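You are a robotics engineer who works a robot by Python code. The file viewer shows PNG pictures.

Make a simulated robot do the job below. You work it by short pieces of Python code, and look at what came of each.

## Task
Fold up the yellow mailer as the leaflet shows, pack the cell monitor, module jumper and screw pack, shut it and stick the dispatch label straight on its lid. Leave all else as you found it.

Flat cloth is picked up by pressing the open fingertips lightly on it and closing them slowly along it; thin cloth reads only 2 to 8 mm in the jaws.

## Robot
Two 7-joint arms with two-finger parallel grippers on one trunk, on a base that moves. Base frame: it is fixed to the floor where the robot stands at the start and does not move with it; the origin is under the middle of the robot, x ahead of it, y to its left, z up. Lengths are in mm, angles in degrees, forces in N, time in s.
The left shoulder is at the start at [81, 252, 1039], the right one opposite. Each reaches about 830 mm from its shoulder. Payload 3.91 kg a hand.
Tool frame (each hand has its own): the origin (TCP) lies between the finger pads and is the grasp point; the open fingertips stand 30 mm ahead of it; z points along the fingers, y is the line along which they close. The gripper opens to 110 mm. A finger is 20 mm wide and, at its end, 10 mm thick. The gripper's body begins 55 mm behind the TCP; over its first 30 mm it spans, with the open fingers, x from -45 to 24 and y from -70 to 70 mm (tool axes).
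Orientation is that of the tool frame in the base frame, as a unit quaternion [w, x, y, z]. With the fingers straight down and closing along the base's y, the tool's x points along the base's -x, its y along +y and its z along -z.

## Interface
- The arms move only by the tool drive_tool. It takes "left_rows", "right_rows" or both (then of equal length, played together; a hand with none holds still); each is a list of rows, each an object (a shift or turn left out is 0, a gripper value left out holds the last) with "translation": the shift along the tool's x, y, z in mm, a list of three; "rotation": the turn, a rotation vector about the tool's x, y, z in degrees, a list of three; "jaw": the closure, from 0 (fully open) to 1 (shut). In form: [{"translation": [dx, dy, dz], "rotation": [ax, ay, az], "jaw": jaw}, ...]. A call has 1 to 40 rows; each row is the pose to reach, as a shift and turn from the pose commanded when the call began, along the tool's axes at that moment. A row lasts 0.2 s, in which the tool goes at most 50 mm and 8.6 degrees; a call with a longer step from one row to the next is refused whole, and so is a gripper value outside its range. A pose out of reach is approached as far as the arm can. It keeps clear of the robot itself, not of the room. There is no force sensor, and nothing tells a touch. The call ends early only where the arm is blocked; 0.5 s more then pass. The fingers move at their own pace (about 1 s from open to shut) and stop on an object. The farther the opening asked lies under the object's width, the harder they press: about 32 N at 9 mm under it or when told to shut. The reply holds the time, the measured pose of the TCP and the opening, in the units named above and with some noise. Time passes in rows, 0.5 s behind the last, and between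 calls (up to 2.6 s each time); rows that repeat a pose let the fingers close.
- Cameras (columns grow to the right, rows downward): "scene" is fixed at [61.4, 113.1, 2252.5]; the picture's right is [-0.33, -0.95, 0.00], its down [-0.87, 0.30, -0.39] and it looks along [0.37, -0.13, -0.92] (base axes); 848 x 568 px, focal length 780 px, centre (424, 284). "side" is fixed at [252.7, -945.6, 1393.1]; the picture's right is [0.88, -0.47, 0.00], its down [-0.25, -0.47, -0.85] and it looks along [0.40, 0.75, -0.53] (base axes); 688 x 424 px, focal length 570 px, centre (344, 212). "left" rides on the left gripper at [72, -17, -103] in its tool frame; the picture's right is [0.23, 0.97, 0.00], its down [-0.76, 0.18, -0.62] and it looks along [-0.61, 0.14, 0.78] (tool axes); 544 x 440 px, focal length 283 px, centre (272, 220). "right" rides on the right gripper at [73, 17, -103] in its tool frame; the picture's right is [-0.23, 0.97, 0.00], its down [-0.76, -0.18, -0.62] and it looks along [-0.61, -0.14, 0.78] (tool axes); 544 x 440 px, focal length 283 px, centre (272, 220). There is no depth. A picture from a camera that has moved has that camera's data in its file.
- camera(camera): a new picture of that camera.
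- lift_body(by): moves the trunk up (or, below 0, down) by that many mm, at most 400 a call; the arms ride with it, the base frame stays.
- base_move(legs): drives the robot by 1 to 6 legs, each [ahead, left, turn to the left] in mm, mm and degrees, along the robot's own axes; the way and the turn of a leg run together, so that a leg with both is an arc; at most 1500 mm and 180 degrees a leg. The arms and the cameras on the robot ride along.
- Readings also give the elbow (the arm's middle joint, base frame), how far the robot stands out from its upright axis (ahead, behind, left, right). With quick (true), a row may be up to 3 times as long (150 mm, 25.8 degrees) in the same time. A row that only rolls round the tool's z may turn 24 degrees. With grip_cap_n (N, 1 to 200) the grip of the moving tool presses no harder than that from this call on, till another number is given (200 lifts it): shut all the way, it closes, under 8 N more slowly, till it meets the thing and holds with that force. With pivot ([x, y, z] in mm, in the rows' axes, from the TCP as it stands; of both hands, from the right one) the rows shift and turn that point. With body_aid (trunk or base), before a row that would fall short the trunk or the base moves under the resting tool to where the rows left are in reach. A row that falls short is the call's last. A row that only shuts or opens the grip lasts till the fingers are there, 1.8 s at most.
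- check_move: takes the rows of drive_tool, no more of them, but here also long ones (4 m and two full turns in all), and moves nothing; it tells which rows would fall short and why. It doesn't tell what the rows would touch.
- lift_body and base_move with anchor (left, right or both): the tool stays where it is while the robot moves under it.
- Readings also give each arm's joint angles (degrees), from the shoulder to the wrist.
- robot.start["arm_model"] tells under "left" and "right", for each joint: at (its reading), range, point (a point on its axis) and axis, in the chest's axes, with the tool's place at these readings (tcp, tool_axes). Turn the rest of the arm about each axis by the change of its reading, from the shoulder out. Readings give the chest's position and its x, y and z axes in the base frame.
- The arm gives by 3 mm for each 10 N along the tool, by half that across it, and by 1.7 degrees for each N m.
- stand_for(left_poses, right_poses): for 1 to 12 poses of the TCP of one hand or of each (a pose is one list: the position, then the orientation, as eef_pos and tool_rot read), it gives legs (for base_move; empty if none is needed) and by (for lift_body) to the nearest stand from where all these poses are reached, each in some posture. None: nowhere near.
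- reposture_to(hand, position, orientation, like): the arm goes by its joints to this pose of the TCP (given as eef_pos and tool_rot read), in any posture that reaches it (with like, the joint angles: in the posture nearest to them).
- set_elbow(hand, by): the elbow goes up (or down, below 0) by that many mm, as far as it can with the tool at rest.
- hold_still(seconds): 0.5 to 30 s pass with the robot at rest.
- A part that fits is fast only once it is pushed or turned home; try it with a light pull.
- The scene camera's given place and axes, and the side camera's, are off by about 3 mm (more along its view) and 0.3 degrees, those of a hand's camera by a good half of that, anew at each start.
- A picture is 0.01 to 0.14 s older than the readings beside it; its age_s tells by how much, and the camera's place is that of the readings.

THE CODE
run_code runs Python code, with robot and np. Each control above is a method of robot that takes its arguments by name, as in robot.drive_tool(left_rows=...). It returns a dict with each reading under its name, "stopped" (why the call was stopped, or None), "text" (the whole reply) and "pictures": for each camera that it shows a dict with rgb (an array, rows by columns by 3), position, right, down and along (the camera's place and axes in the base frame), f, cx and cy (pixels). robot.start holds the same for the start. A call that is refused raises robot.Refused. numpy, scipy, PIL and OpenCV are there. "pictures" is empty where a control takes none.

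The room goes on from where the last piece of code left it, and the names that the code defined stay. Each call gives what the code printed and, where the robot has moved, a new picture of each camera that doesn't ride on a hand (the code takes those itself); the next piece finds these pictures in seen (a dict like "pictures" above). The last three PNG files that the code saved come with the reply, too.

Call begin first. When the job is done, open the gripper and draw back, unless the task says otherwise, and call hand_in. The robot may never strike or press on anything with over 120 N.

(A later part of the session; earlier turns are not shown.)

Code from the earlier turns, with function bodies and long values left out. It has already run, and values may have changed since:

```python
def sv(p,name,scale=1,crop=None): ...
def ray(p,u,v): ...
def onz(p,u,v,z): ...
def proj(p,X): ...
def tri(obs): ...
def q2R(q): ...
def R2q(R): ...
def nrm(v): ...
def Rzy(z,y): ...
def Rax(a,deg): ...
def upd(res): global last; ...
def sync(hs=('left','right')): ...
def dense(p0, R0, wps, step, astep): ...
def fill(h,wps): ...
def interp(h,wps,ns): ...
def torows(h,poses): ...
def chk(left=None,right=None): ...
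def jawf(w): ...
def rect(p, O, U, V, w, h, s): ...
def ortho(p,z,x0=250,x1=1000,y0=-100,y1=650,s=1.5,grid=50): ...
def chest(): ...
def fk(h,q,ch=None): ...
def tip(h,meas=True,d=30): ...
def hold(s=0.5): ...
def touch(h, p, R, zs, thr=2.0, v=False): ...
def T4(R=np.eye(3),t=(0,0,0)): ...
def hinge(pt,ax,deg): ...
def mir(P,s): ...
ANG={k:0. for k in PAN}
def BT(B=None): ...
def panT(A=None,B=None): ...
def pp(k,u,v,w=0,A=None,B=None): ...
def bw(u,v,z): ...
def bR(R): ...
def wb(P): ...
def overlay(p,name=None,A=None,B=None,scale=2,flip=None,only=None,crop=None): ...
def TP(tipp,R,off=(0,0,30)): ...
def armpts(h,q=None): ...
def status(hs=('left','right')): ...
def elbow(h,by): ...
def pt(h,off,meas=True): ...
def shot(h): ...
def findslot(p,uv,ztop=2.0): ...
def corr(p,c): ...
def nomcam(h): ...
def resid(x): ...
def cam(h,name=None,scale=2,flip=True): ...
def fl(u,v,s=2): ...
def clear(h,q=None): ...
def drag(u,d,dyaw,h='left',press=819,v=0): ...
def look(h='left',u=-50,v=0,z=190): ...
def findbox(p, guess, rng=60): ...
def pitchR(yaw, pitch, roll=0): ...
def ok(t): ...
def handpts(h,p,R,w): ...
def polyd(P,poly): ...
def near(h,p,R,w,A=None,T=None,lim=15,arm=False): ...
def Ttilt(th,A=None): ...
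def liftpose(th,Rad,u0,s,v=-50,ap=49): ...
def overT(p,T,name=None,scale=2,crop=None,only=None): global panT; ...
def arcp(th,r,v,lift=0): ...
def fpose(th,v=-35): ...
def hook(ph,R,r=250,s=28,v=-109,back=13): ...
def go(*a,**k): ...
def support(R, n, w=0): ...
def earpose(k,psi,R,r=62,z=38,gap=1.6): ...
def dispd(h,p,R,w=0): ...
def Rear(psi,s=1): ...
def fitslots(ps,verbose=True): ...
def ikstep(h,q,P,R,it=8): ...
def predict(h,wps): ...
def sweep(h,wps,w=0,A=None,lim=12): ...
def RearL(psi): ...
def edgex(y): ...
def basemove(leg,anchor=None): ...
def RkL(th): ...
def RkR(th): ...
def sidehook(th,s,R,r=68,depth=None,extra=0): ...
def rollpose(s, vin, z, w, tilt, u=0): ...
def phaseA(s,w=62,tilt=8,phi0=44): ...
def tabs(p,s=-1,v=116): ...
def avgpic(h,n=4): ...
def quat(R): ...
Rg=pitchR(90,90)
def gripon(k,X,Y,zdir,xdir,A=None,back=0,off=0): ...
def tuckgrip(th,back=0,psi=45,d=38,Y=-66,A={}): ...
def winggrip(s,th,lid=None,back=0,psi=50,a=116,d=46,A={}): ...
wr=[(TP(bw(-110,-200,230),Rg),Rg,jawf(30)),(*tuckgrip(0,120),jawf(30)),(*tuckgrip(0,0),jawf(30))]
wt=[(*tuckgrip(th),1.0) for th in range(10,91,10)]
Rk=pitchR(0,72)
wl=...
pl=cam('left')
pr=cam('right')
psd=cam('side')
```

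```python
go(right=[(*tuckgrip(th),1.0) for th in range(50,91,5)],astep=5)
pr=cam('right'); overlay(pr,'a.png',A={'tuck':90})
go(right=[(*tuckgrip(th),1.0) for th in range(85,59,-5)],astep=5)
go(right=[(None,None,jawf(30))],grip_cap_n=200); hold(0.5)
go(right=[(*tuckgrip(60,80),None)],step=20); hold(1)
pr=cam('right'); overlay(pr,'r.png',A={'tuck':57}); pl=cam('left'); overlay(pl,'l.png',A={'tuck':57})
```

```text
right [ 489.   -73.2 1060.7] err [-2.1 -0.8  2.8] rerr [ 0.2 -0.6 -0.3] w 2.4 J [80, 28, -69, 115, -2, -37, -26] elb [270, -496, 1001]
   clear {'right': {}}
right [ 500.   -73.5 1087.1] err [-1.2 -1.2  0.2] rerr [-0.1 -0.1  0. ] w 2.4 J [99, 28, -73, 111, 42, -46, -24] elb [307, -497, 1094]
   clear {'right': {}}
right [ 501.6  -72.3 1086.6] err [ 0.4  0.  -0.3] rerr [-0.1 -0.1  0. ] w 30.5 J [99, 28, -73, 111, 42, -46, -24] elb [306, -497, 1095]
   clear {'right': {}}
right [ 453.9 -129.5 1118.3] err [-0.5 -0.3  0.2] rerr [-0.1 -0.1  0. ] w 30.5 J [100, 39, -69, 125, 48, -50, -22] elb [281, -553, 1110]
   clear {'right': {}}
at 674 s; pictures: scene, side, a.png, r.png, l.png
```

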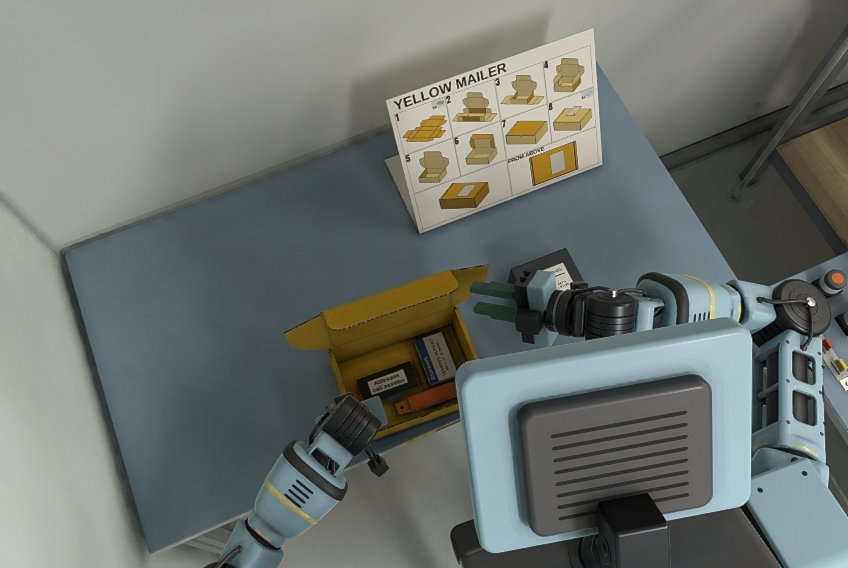

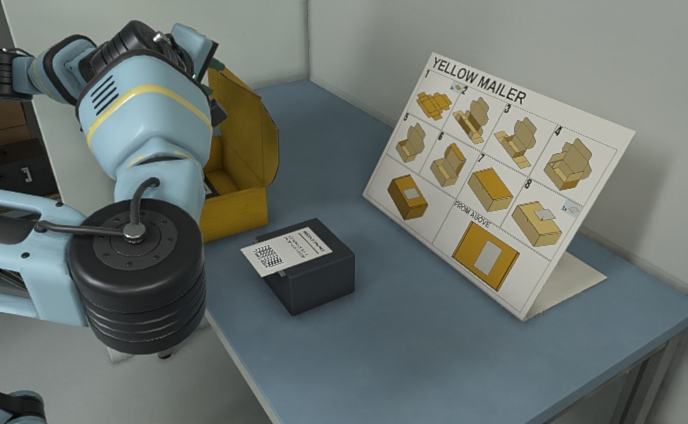

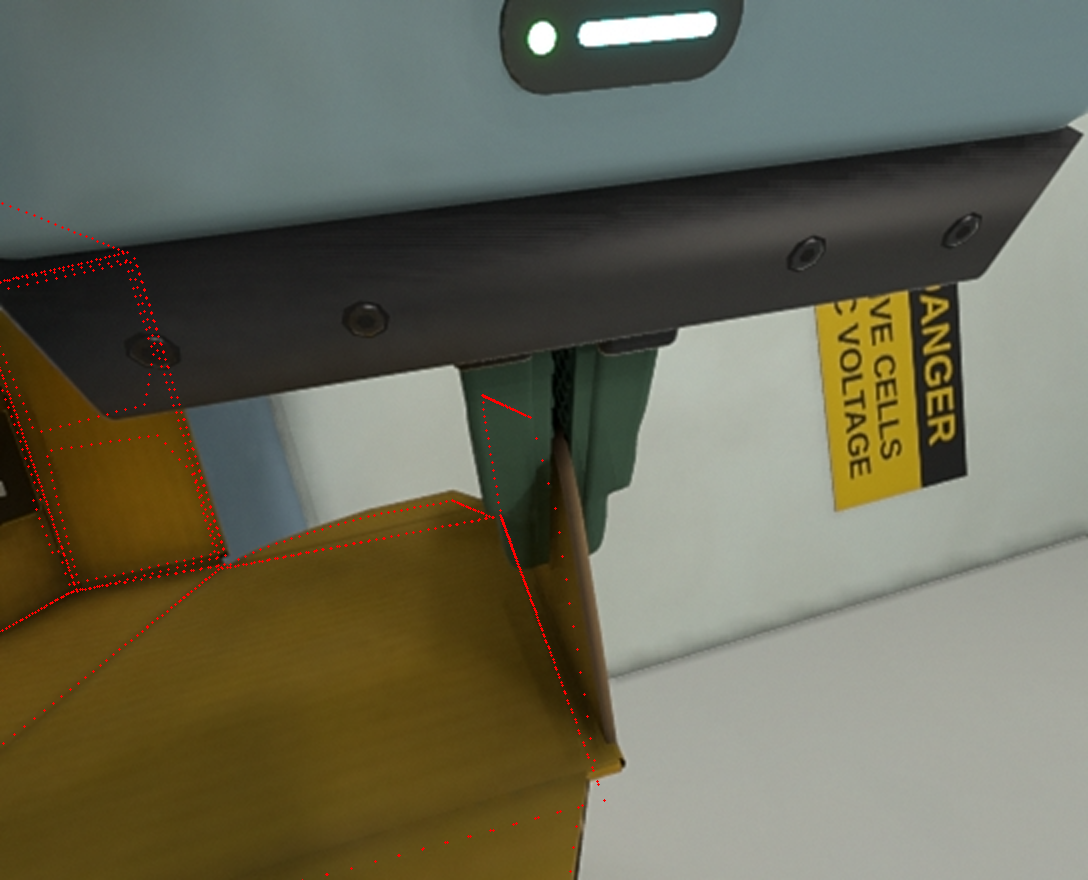

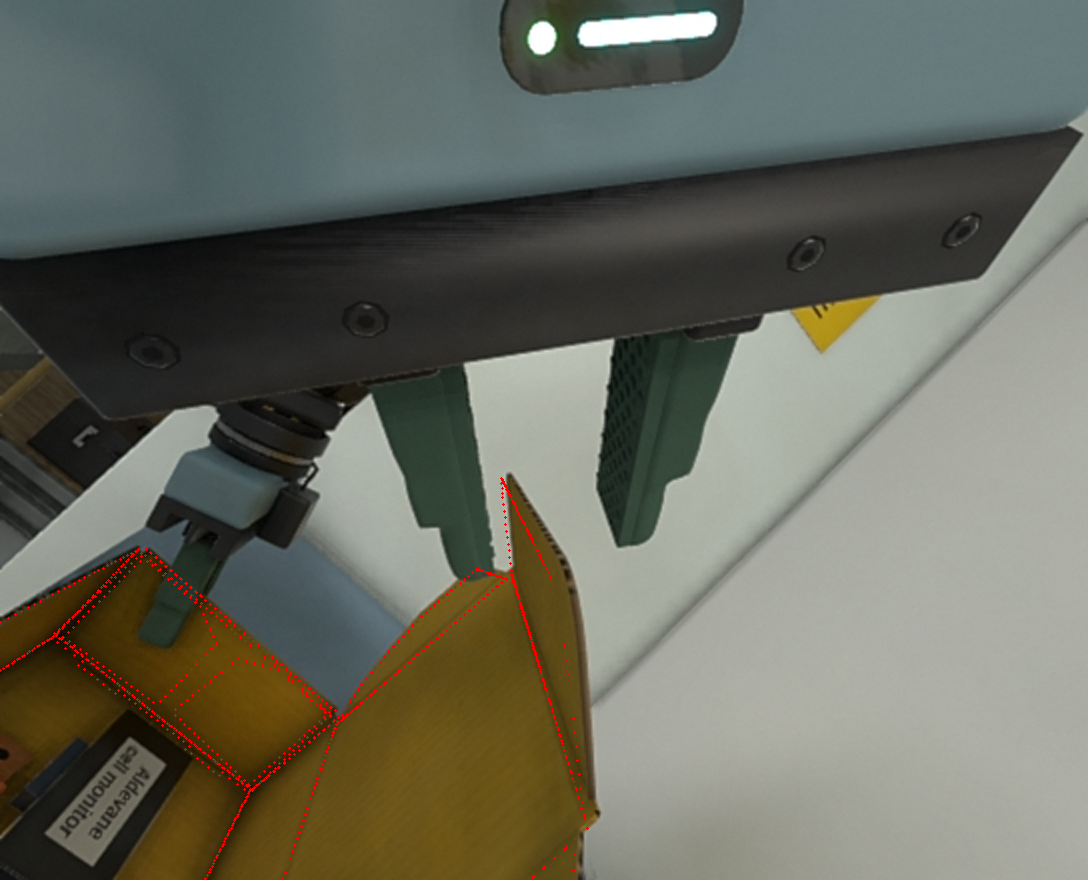

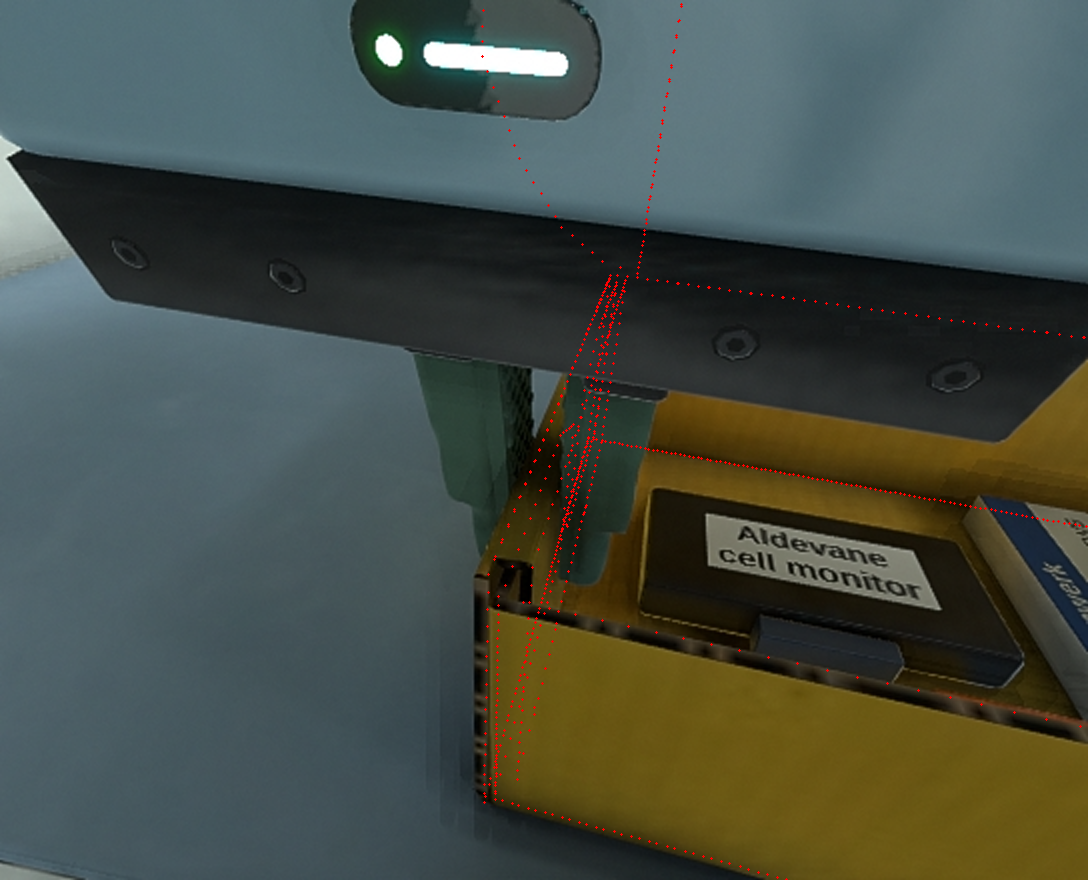

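```python
ANG['tuck']=53
go(left=[(None,None,jawf(36))],grip_cap_n=200); hold(0.5)
wl=[(TP(bw(-55,122.5,115),Rk),Rk,None),(TP(bw(-20,200,220),pitchR(-45,65)),pitchR(-45,65),jawf(30))]
print(sweep('left',wl,36),predict('left',wl))
go(left=wl,step=25)
basemove([-45,0,0])
for s,h in((1,'left'),(-1,'right')):
    W=[(*winggrip(s,0,back=110),jawf(30)),(*winggrip(s,0,back=60),jawf(30))]
    print(h,sweep(h,W,30,lim=25))
    W+=[(*winggrip(s,th),1.0) for th in (0,30,60,93)]+[(*winggrip(s,93,lid=l),1.0) for l in (20,30,40,50,56)]
    for n in (3,6,11): print(h,n,predict(h,W[:n]))
    print(chk(**{h:W}))
```

```text
left [406.2 135.3 893. ] err [-1.5 -1.4 -0.5] rerr [ 0.  -0.1  0.1] w 36.3 J [65, 51, -50, 125, 50, -95, 58] elb [177, 382, 1006]
   clear {'left': {}}
{} ({'lwall': 33}, [77, 67, -31, 116, 89, -92, -3], array([ 141.,  439., 1099.]))
left [ 422.8  223.9 1066.7] err [ 0.4  0.6 -0.5] rerr [-0.2 -0.2  0. ] w 30.1 J [78, 68, -32, 116, 90, -91, -3] elb [140, 444, 1102]
   clear {'left': {'lwall': 33}}
None [-95.0, -110.5, -0.1] [540.0, 280.0, 633.0, 513.0]
left [ 377.9  224.1 1065.2] err [0. 0. 0.] rerr [0. 0. 0.] w 30.1 J [78, 68, -33, 116, 89, -91, -2] elb [95, 442, 1101]
right [ 410.6 -129.1 1117.9] err [0. 0. 0.] rerr [0. 0. 0.] w 30.5 J [100, 39, -69, 125, 48, -50, -23] elb [233, -555, 1108]
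   clear {'left': {'lwall': 59}, 'right': {}}
left {}
left 3 ({'lwall': 52}, [99, 32, -40, 44, 91, -105, -76], array([ 256.,  297., 1110.]))
left 6 ({'lwall': 52}, [84, 41, -46, 113, 44, -99, 52], array([ 208.,  340., 1050.]))
left 11 ({'lwall': 52, 'table': 49}, [42, 52, -59, 129, -51, -67, 94], array([ 50., 386., 956.]))
left hand would fall short: row 1 (row 1: joint 6 at its end (1 is at the shoulder); short by 6.0 mm and 1.0 degrees; another posture of the arm reaches the last pose; with body_aid the robot looks for a place from which the rows are in reach)
right {}
right 3 ({}, [109, 17, -74, 53, 112, -78, -56], array([ 292., -433., 1143.]))
right 6 ({}, [122, 9, -95, 91, 61, -84, 87], array([ 295., -390., 1209.]))
right 11 ({'table': 60}, [110, -5, -131, 107, 0, -115, 133], array([ 293., -316., 1122.]))
every row is in reach
at 679 s; pictures: scene, side
```

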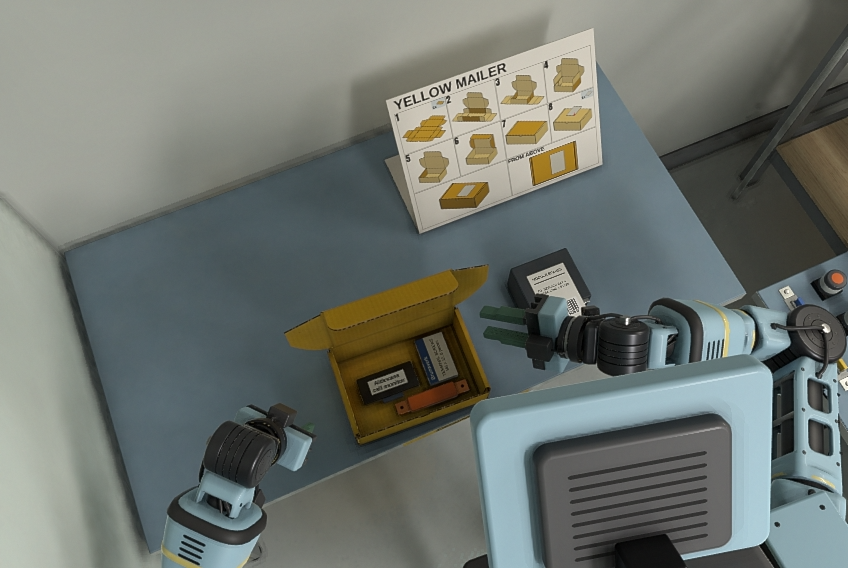

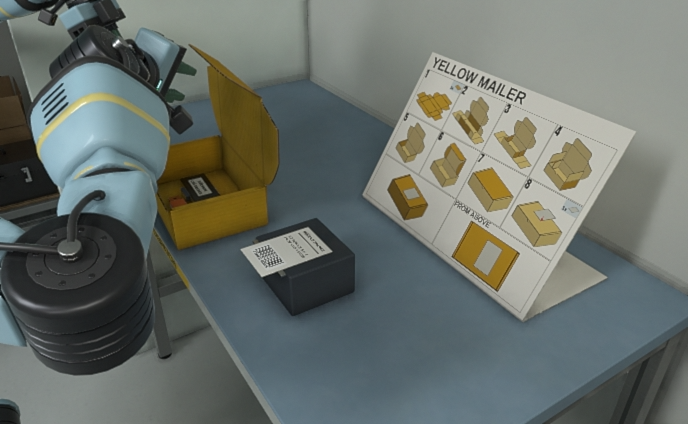

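```python
WW={}
for s,h in((1,'left'),(-1,'right')):
    W=[(*winggrip(s,0,a=140,d=125),jawf(30)),(*winggrip(s,0,back=45),jawf(30))]
    print(h,sweep(h,W,30,lim=25))
    W+=[(*winggrip(s,th),1.0) for th in (0,15,30,45,60,75,93)]+[(*winggrip(s,93,lid=l),1.0) for l in (10,20,30,40,50,56)]
    WW[h]=W
    for n in (3,9,15): print(h,n,predict(h,W[:n]))
    print(chk(**{h:W}))
print(chk(**WW))
```

```text
left {}
left 3 ({'lwall': 54}, [97, 46, -50, 67, 103, -94, -56], array([ 208.,  364., 1111.]))
left 9 ({'lwall': 54}, [95, 47, -61, 113, 51, -92, 59], array([ 206.,  363., 1098.]))
left 15 ({'lwall': 54, 'table': 49}, [58, 56, -78, 129, -49, -75, 101], array([ 91., 399., 995.]))
every row is in reach
right {}
right 3 ({}, [109, 17, -74, 53, 112, -78, -56], array([ 292., -433., 1144.]))
right 9 ({}, [122, 9, -95, 91, 61, -84, 87], array([ 296., -390., 1208.]))
right 15 ({'table': 60}, [110, -5, -131, 107, -1, -115, 133], array([ 293., -316., 1121.]))
every row is in reach
every row is in reach
at 679 s; pictures: scene, side
```

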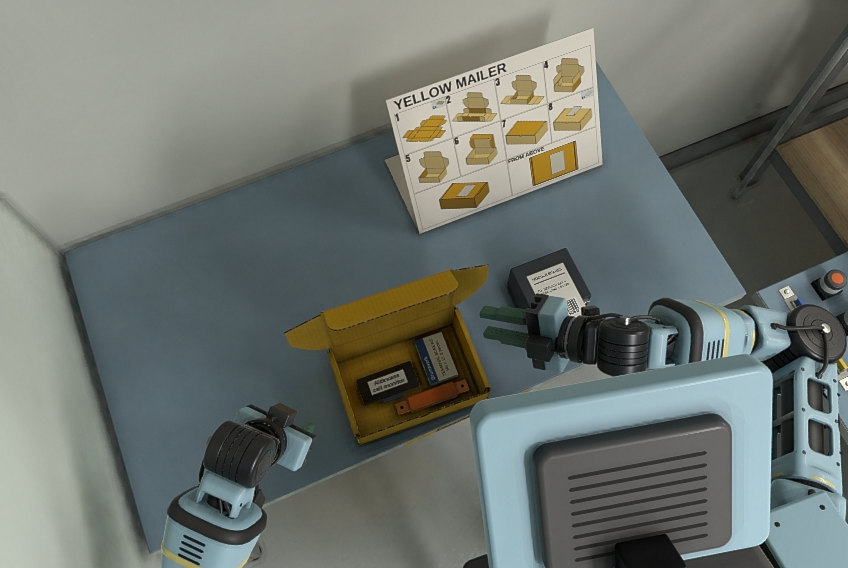

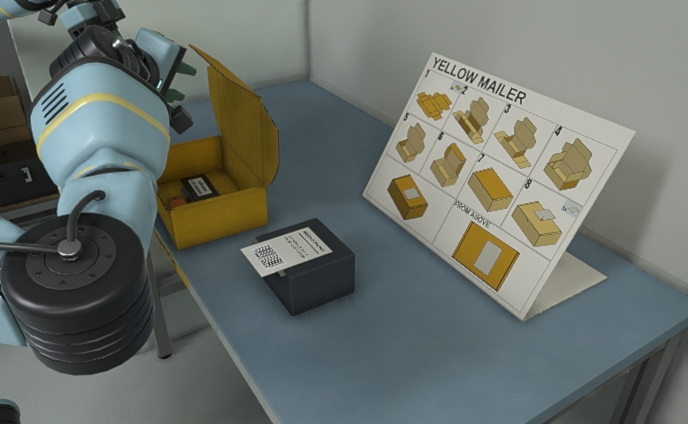

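```python
go(left=WW['left'][:2],right=WW['right'][:2],step=25); hold(0.5)
pr=cam('right'); overlay(pr,'r.png'); pl=cam('left'); overlay(pl,'l.png')
```

```text
TEXT ['left hand out of reach, approached as far as the arm can: row 9 (row 9: the arm is stretched; short by 4.0 mm and 1.0 degrees)', "left joints allow a turn about the tool's z of: [80.0, -270.0]", "right joints allow a turn about the tool's z of: [240.0, -110.0]"]
STOPPED None
left [ 546.4  273.3 1060.3] err [ -3.4  49.7 -11. ] rerr [ 0.1 -0.   0.9] w 30.1 J [111, 30, -44, 18, 86, -110, -93] elb [265, 284, 1173]
right [ 550.9 -242.5 1061. ] err [ -2.  -49.4 -10.3] rerr [ 0.3 -0.   0.2] w 30.5 J [109, 24, -69, 53, 112, -86, -60] elb [278, -475, 1152]
   clear {'left': {}, 'right': {}}
Traceback (most recent call last):
  File "code123", line 1, in <module>
    go(left=WW['left'][:2],right=WW['right'][:2],step=25); hold(0.5)
    ~~^^^^^^^^^^^^^^^^^^^^^^^^^^^^^^^^^^^^^^^^^^^^^^^^^^^
  File "code46", line 8, in go
    with contextlib.redirect_stdout(f): return _go(*a,**k)
                                               ~~~^^^^^^^^
  File "code45", line 18, in go
    print('STOPPED',res['stopped']); status(list(P)); sync(list(P)); raise RuntimeError('short')
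                                                                     ^^^^^^^^^^^^^^^^^^^^^^^^^^^
RuntimeError: short
at 681 s; pictures: scene, side
```

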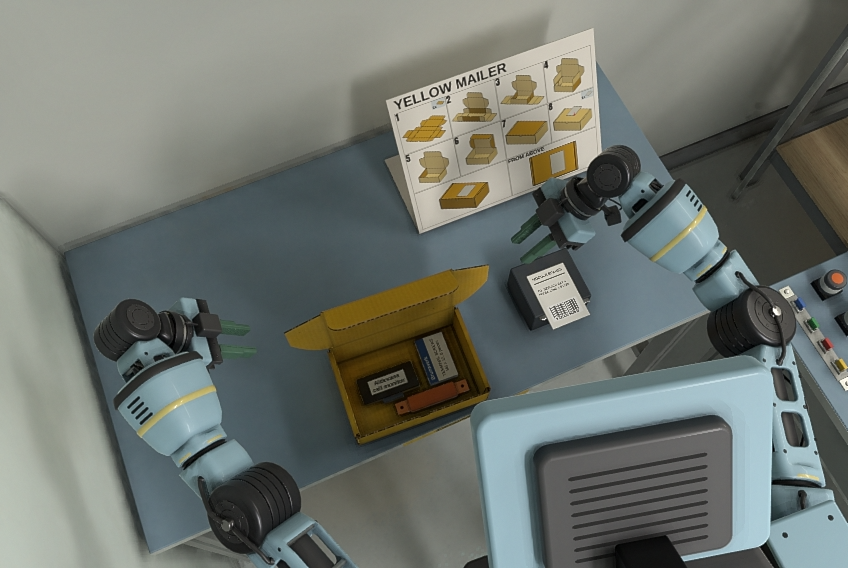

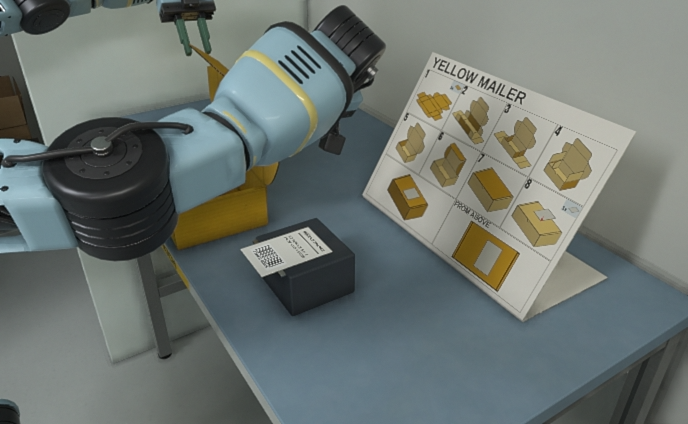

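```python
W2={h:[(*winggrip(s,0,back=35),jawf(30))] for s,h in((1,'left'),(-1,'right'))}
print(chk(**W2))
go(**W2,step=15); hold(0.5)
pr=cam('right'); overlay(pr,'r.png'); pl=cam('left'); overlay(pl,'l.png')
```

```text
every row is in reach
left [ 547.6  214.5 1064.1] err [-1.8 -2.7  0.5] rerr [ 0.5 -0.1 -0. ] w 30.1 J [104, 31, -40, 38, 89, -109, -78] elb [262, 293, 1135]
right [ 552.7 -187.9 1062.4] err [ 0.3 -1.2 -1.2] rerr [-0.1  0.3 -0.3] w 30.5 J [110, 18, -69, 51, 110, -83, -56] elb [289, -441, 1149]
   clear {'left': {}, 'right': {}}
at 683 s; pictures: scene, side, r.png, l.png
```

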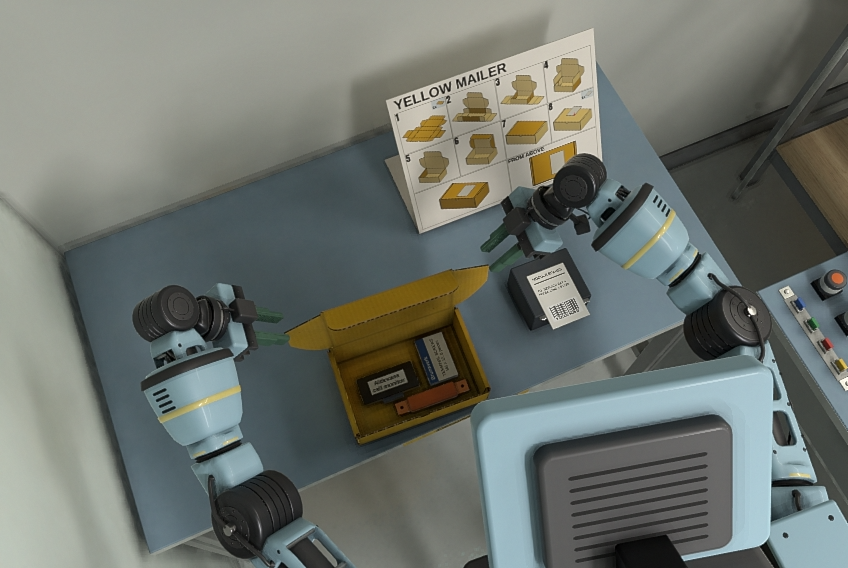

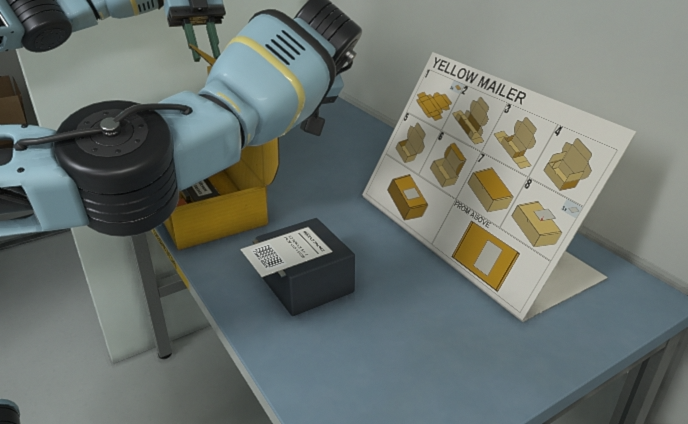

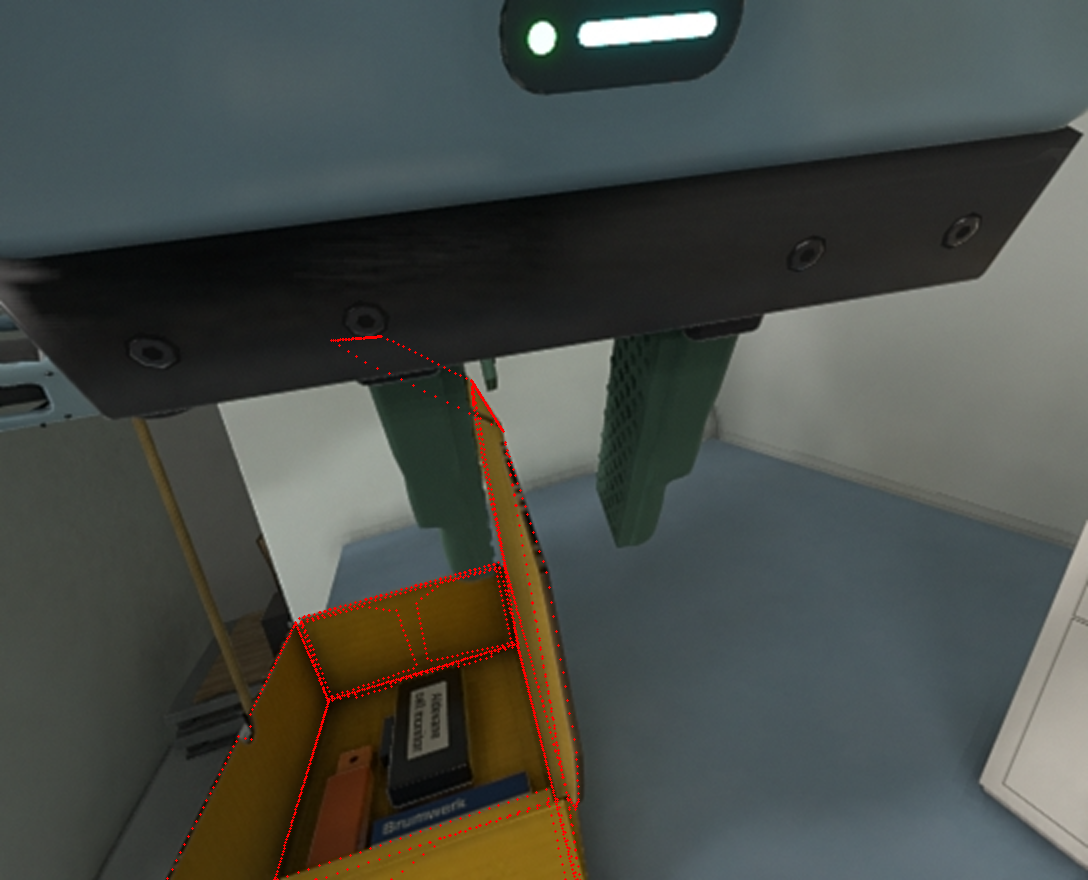

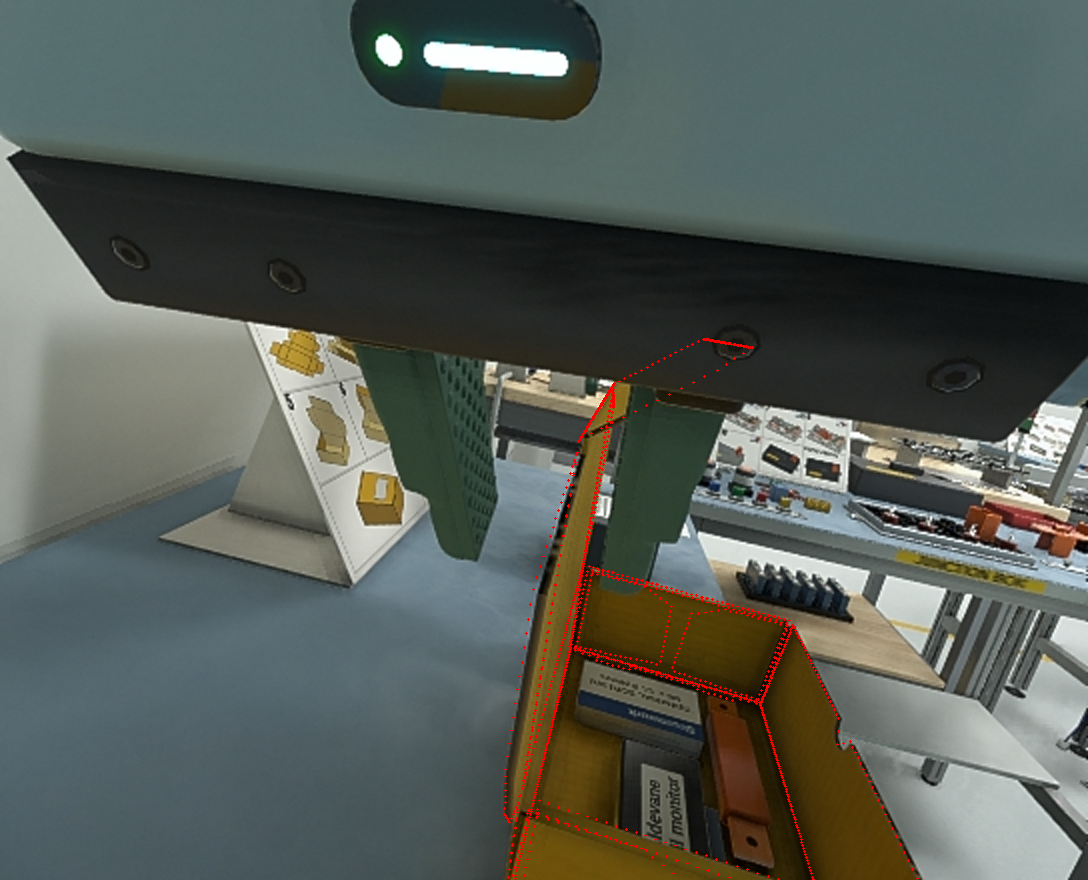

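```python
def both(f): return {h:f(s) for s,h in((1,'left'),(-1,'right'))}
go(**both(lambda s:[(*winggrip(s,0),jawf(30))]),step=12)
go(**both(lambda s:[(None,None,1.0)]),grip_cap_n=16); hold(0.5); status()
W=both(lambda s:[(*winggrip(s,th),1.0) for th in range(5,46,5)]); print(chk(**W))
go(**W,astep=5)
A={'wL':45,'wR':45}
pr=cam('right'); overlay(pr,'r.png',A=A); pl=cam('left'); overlay(pl,'l.png',A=A)
```

```text
left [ 545.7  193.  1037.6] err [-2.2 -1.7  0.8] rerr [ 0.5 -0.1 -0. ] w 30.1 J [99, 32, -40, 45, 91, -105, -75] elb [255, 298, 1112]
right [ 551.1 -164.  1034.8] err [ 0.5  0.2 -2. ] rerr [-0.1  0.3 -0.3] w 30.5 J [108, 16, -72, 52, 110, -79, -56] elb [290, -430, 1139]
   clear {'left': {}, 'right': {}}
left [ 545.7  193.2 1037.7] err [-2.2 -1.5  0.9] rerr [ 0.4 -0.1  0.1] w 2.3 J [99, 32, -40, 45, 91, -105, -75] elb [256, 295, 1111]
right [ 550.6 -165.5 1037.4] err [ 0.  -1.3  0.6] rerr [-0.1  0.1 -0.2] w 2.4 J [108, 16, -72, 52, 110, -79, -56] elb [290, -430, 1139]
   clear {'left': {}, 'right': {}}
left [ 545.8  193.2 1037.7] err [-2.1 -1.5  0.9] rerr [0.4 0.  0. ] w 2.3 J [99, 32, -40, 45, 91, -105, -75] elb [256, 295, 1111]
right [ 550.6 -165.5 1037.4] err [ 0.  -1.3  0.6] rerr [-0.1  0.1 -0.2] w 2.4 J [108, 16, -72, 52, 110, -79, -56] elb [290, -430, 1139]
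   clear {'left': {}, 'right': {}}
every row is in reach
left [ 498.6  175.2 1040.8] err [-3.2 -0.6  1.1] rerr [ 0.1 -0.   0.1] w 2.3 J [80, 49, -36, 96, 79, -82, -11] elb [171, 381, 1058]
right [ 506.  -145.9 1038.9] err [ 1.9  0.1 -0.8] rerr [-0.1 -0.  -0.4] w 2.4 J [112, 28, -84, 93, 78, -60, 23] elb [270, -496, 1160]
   clear {'left': {}, 'right': {}}
at 689 s; pictures: scene, side, r.png, l.png
```

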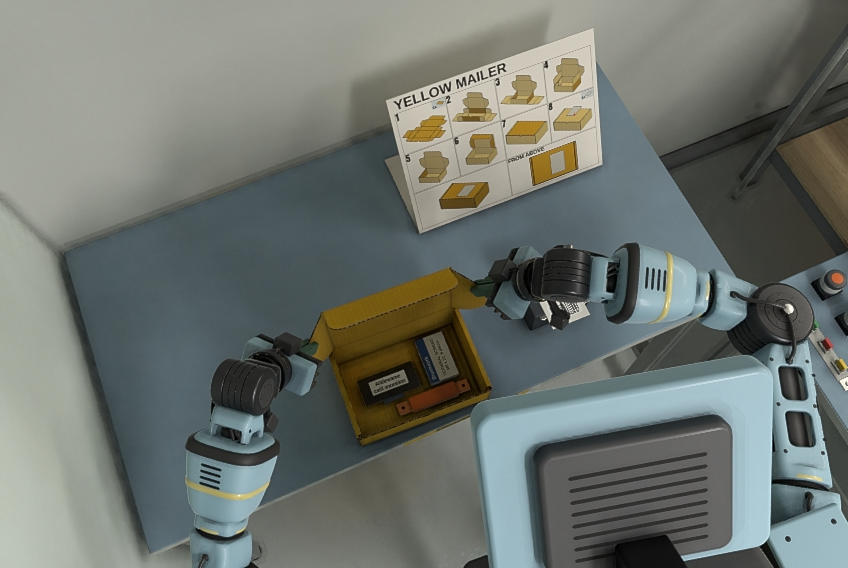

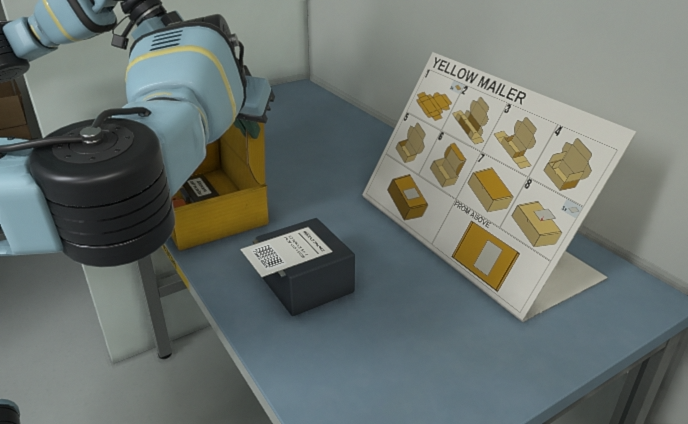

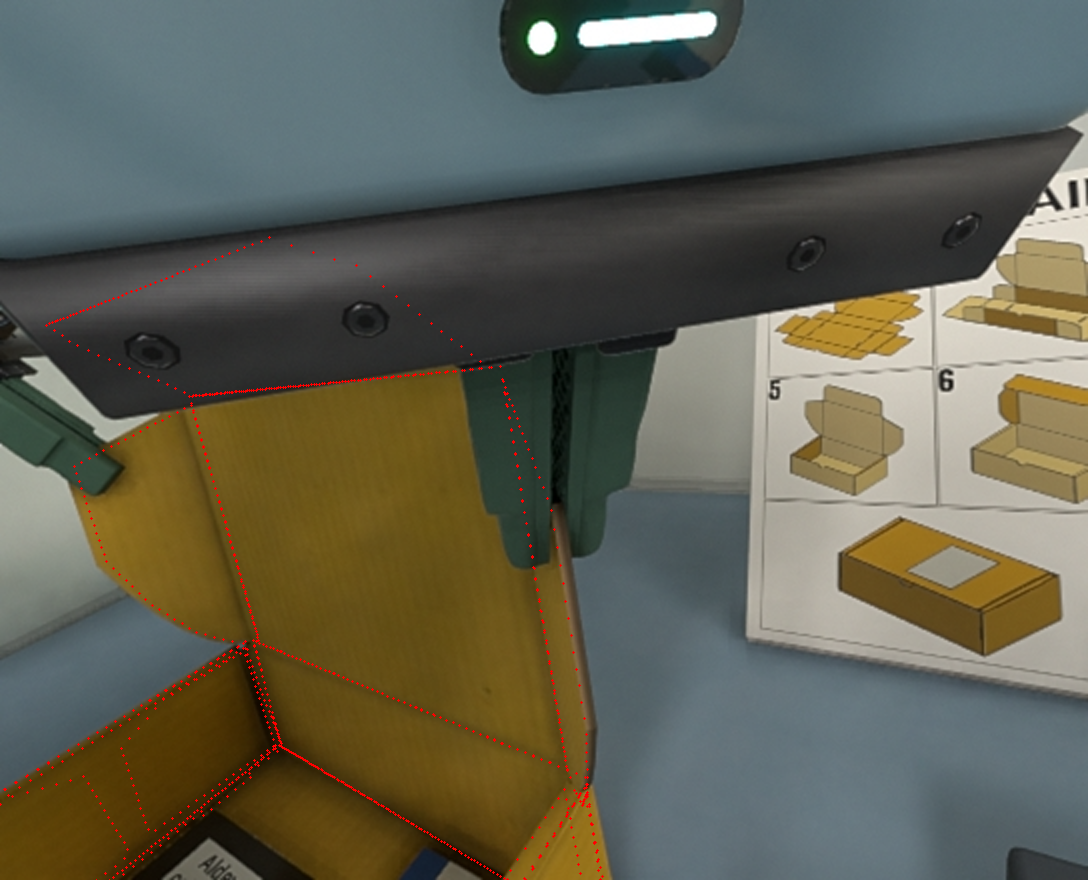

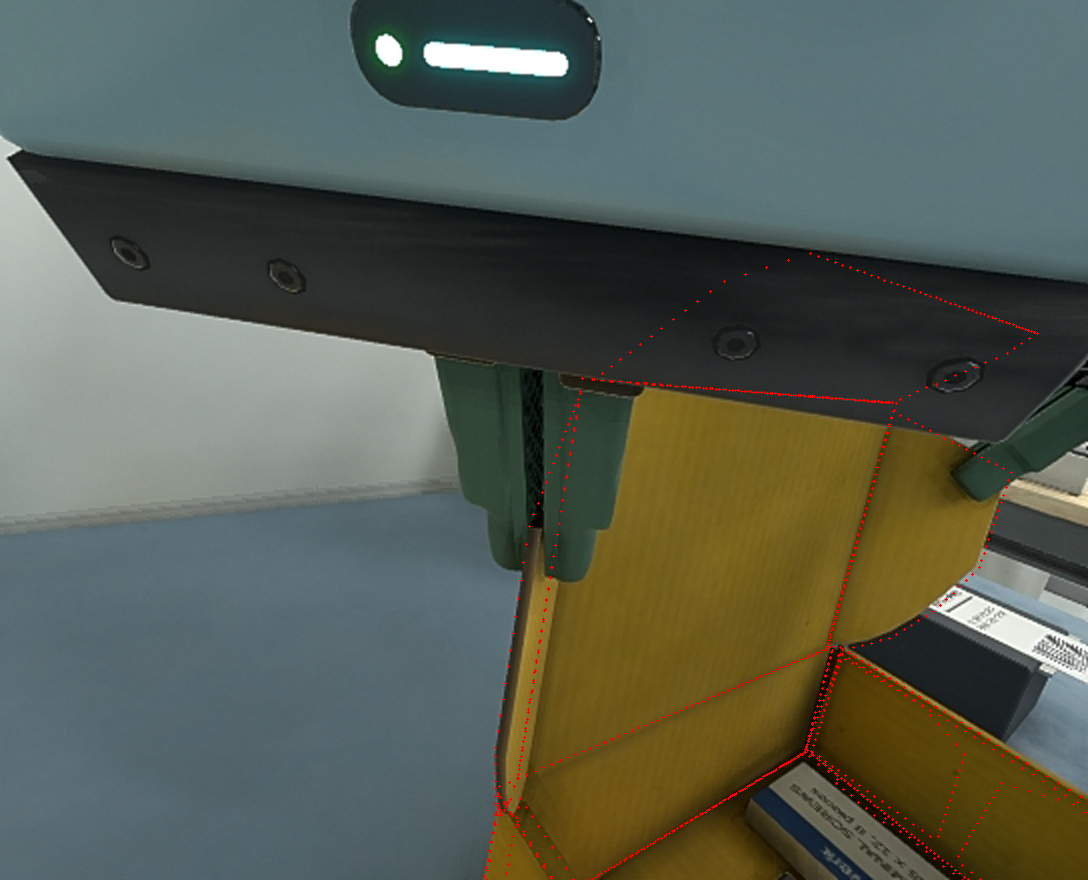

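```python
W=both(lambda s:[(*winggrip(s,th),1.0) for th in list(range(50,91,5))+[93]]); print(chk(**W))
go(**W,astep=5); hold(0.5)
A={'wL':93,'wR':93}
pr=cam('right'); overlay(pr,'r.png',A=A); pl=cam('left'); overlay(pl,'l.png',A=A)
W=both(lambda s:[(*winggrip(s,93,lid=l),1.0) for l in range(5,56,5)]); print(chk(**W))
```

```text
every row is in reach
left [ 481.4  126.9 1042.3] err [-1.1  0.6  1.4] rerr [ 0.1 -0.1  0.2] w 2.3 J [83, 40, -45, 113, 43, -100, 52] elb [208, 334, 1049]
right [ 487.7  -97.4 1040.9] err [ 3.5 -0.7  0. ] rerr [-0.2 -0.  -0.2] w 2.4 J [117, 9, -90, 90, 57, -87, 84] elb [296, -389, 1185]
   clear {'left': {}, 'right': {}}
every row is in reach
at 692 s; pictures: scene, side, r.png, l.png
```

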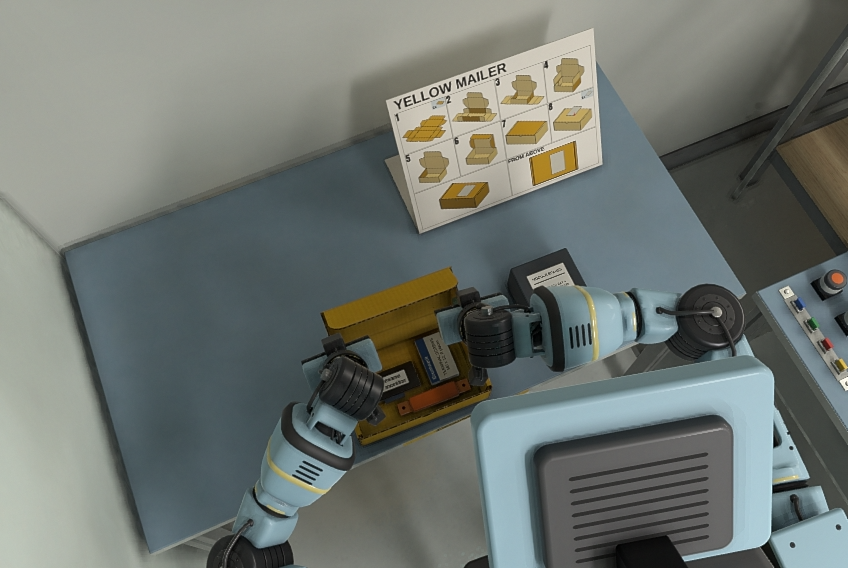

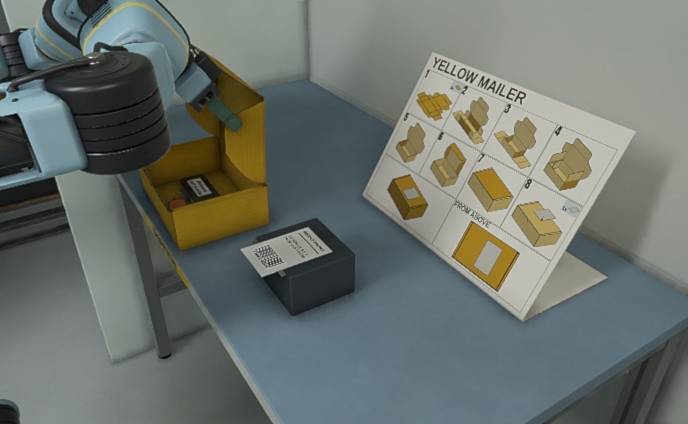

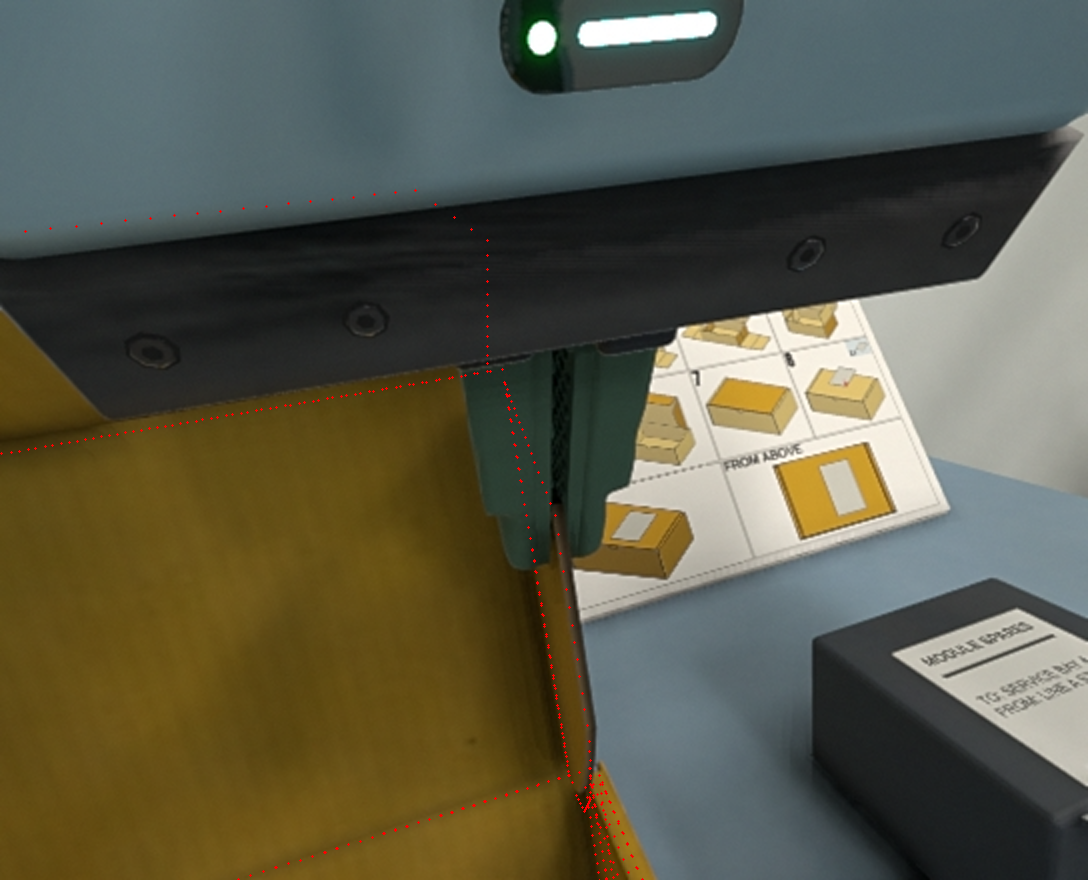

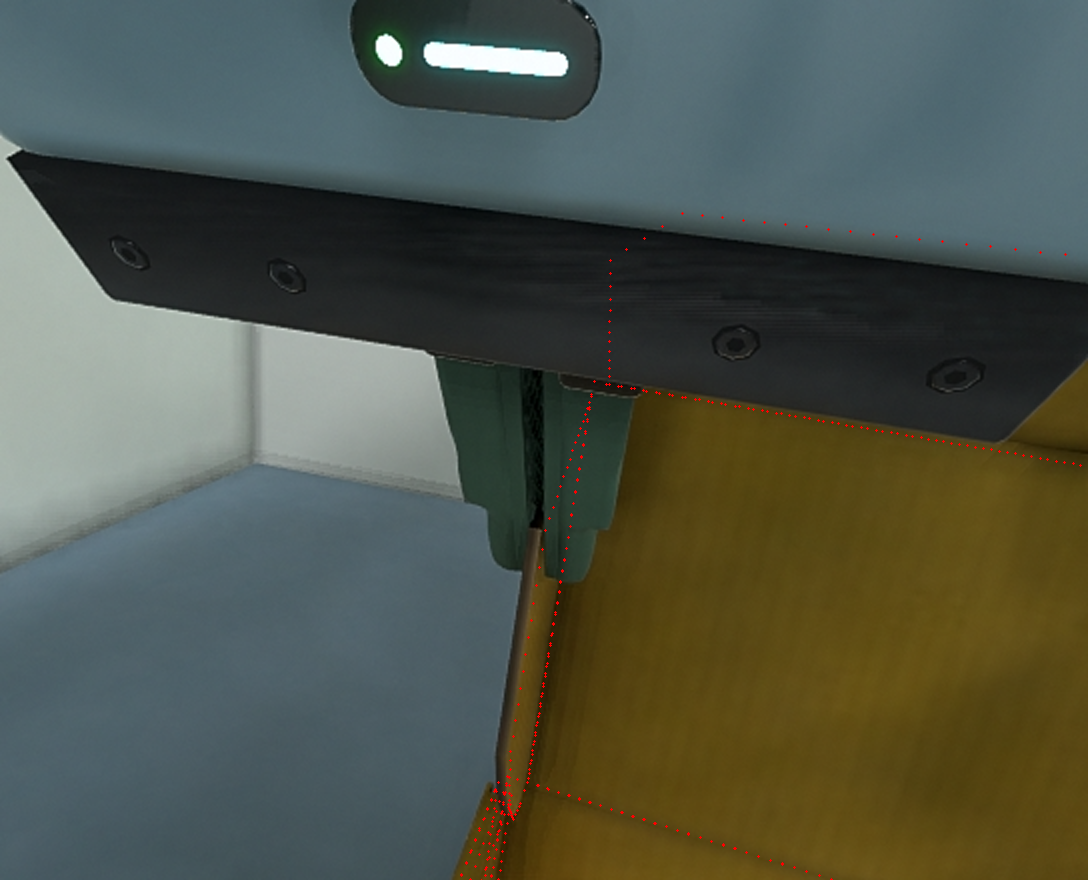

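```python
W=both(lambda s:[(*winggrip(s,93,lid=l),1.0) for l in range(5,36,5)])
go(**W,astep=4,step=12); hold(0.5)
A={'wL':93,'wR':93,'lid':35}
pr=cam('right'); overlay(pr,'r.png',A=A); pl=cam('left'); overlay(pl,'l.png',A=A)
psd=cam('side'); overlay(psd,'s.png',A=A,scale=4,crop=(110,10,310,260))
W=both(lambda s:[(*winggrip(s,93,lid=l),1.0) for l in range(40,61,5)]); print(chk(**W))
```

```text
left [410.8 125.1 987.6] err [-1.6 -0.7  2.8] rerr [ 0.5 -0.1 -0.4] w 2.3 J [57, 53, -53, 137, -6, -78, 72] elb [104, 390, 992]
right [415.4 -98.3 986.5] err [ 1.3 -1.   1.7] rerr [ 0.  -0.  -0.2] w 2.4 J [112, 7, -110, 113, 16, -102, 115] elb [295, -377, 1148]
   clear {'left': {}, 'right': {}}
every row is in reach
at 695 s; pictures: scene, side, r.png, l.png, s.png
```

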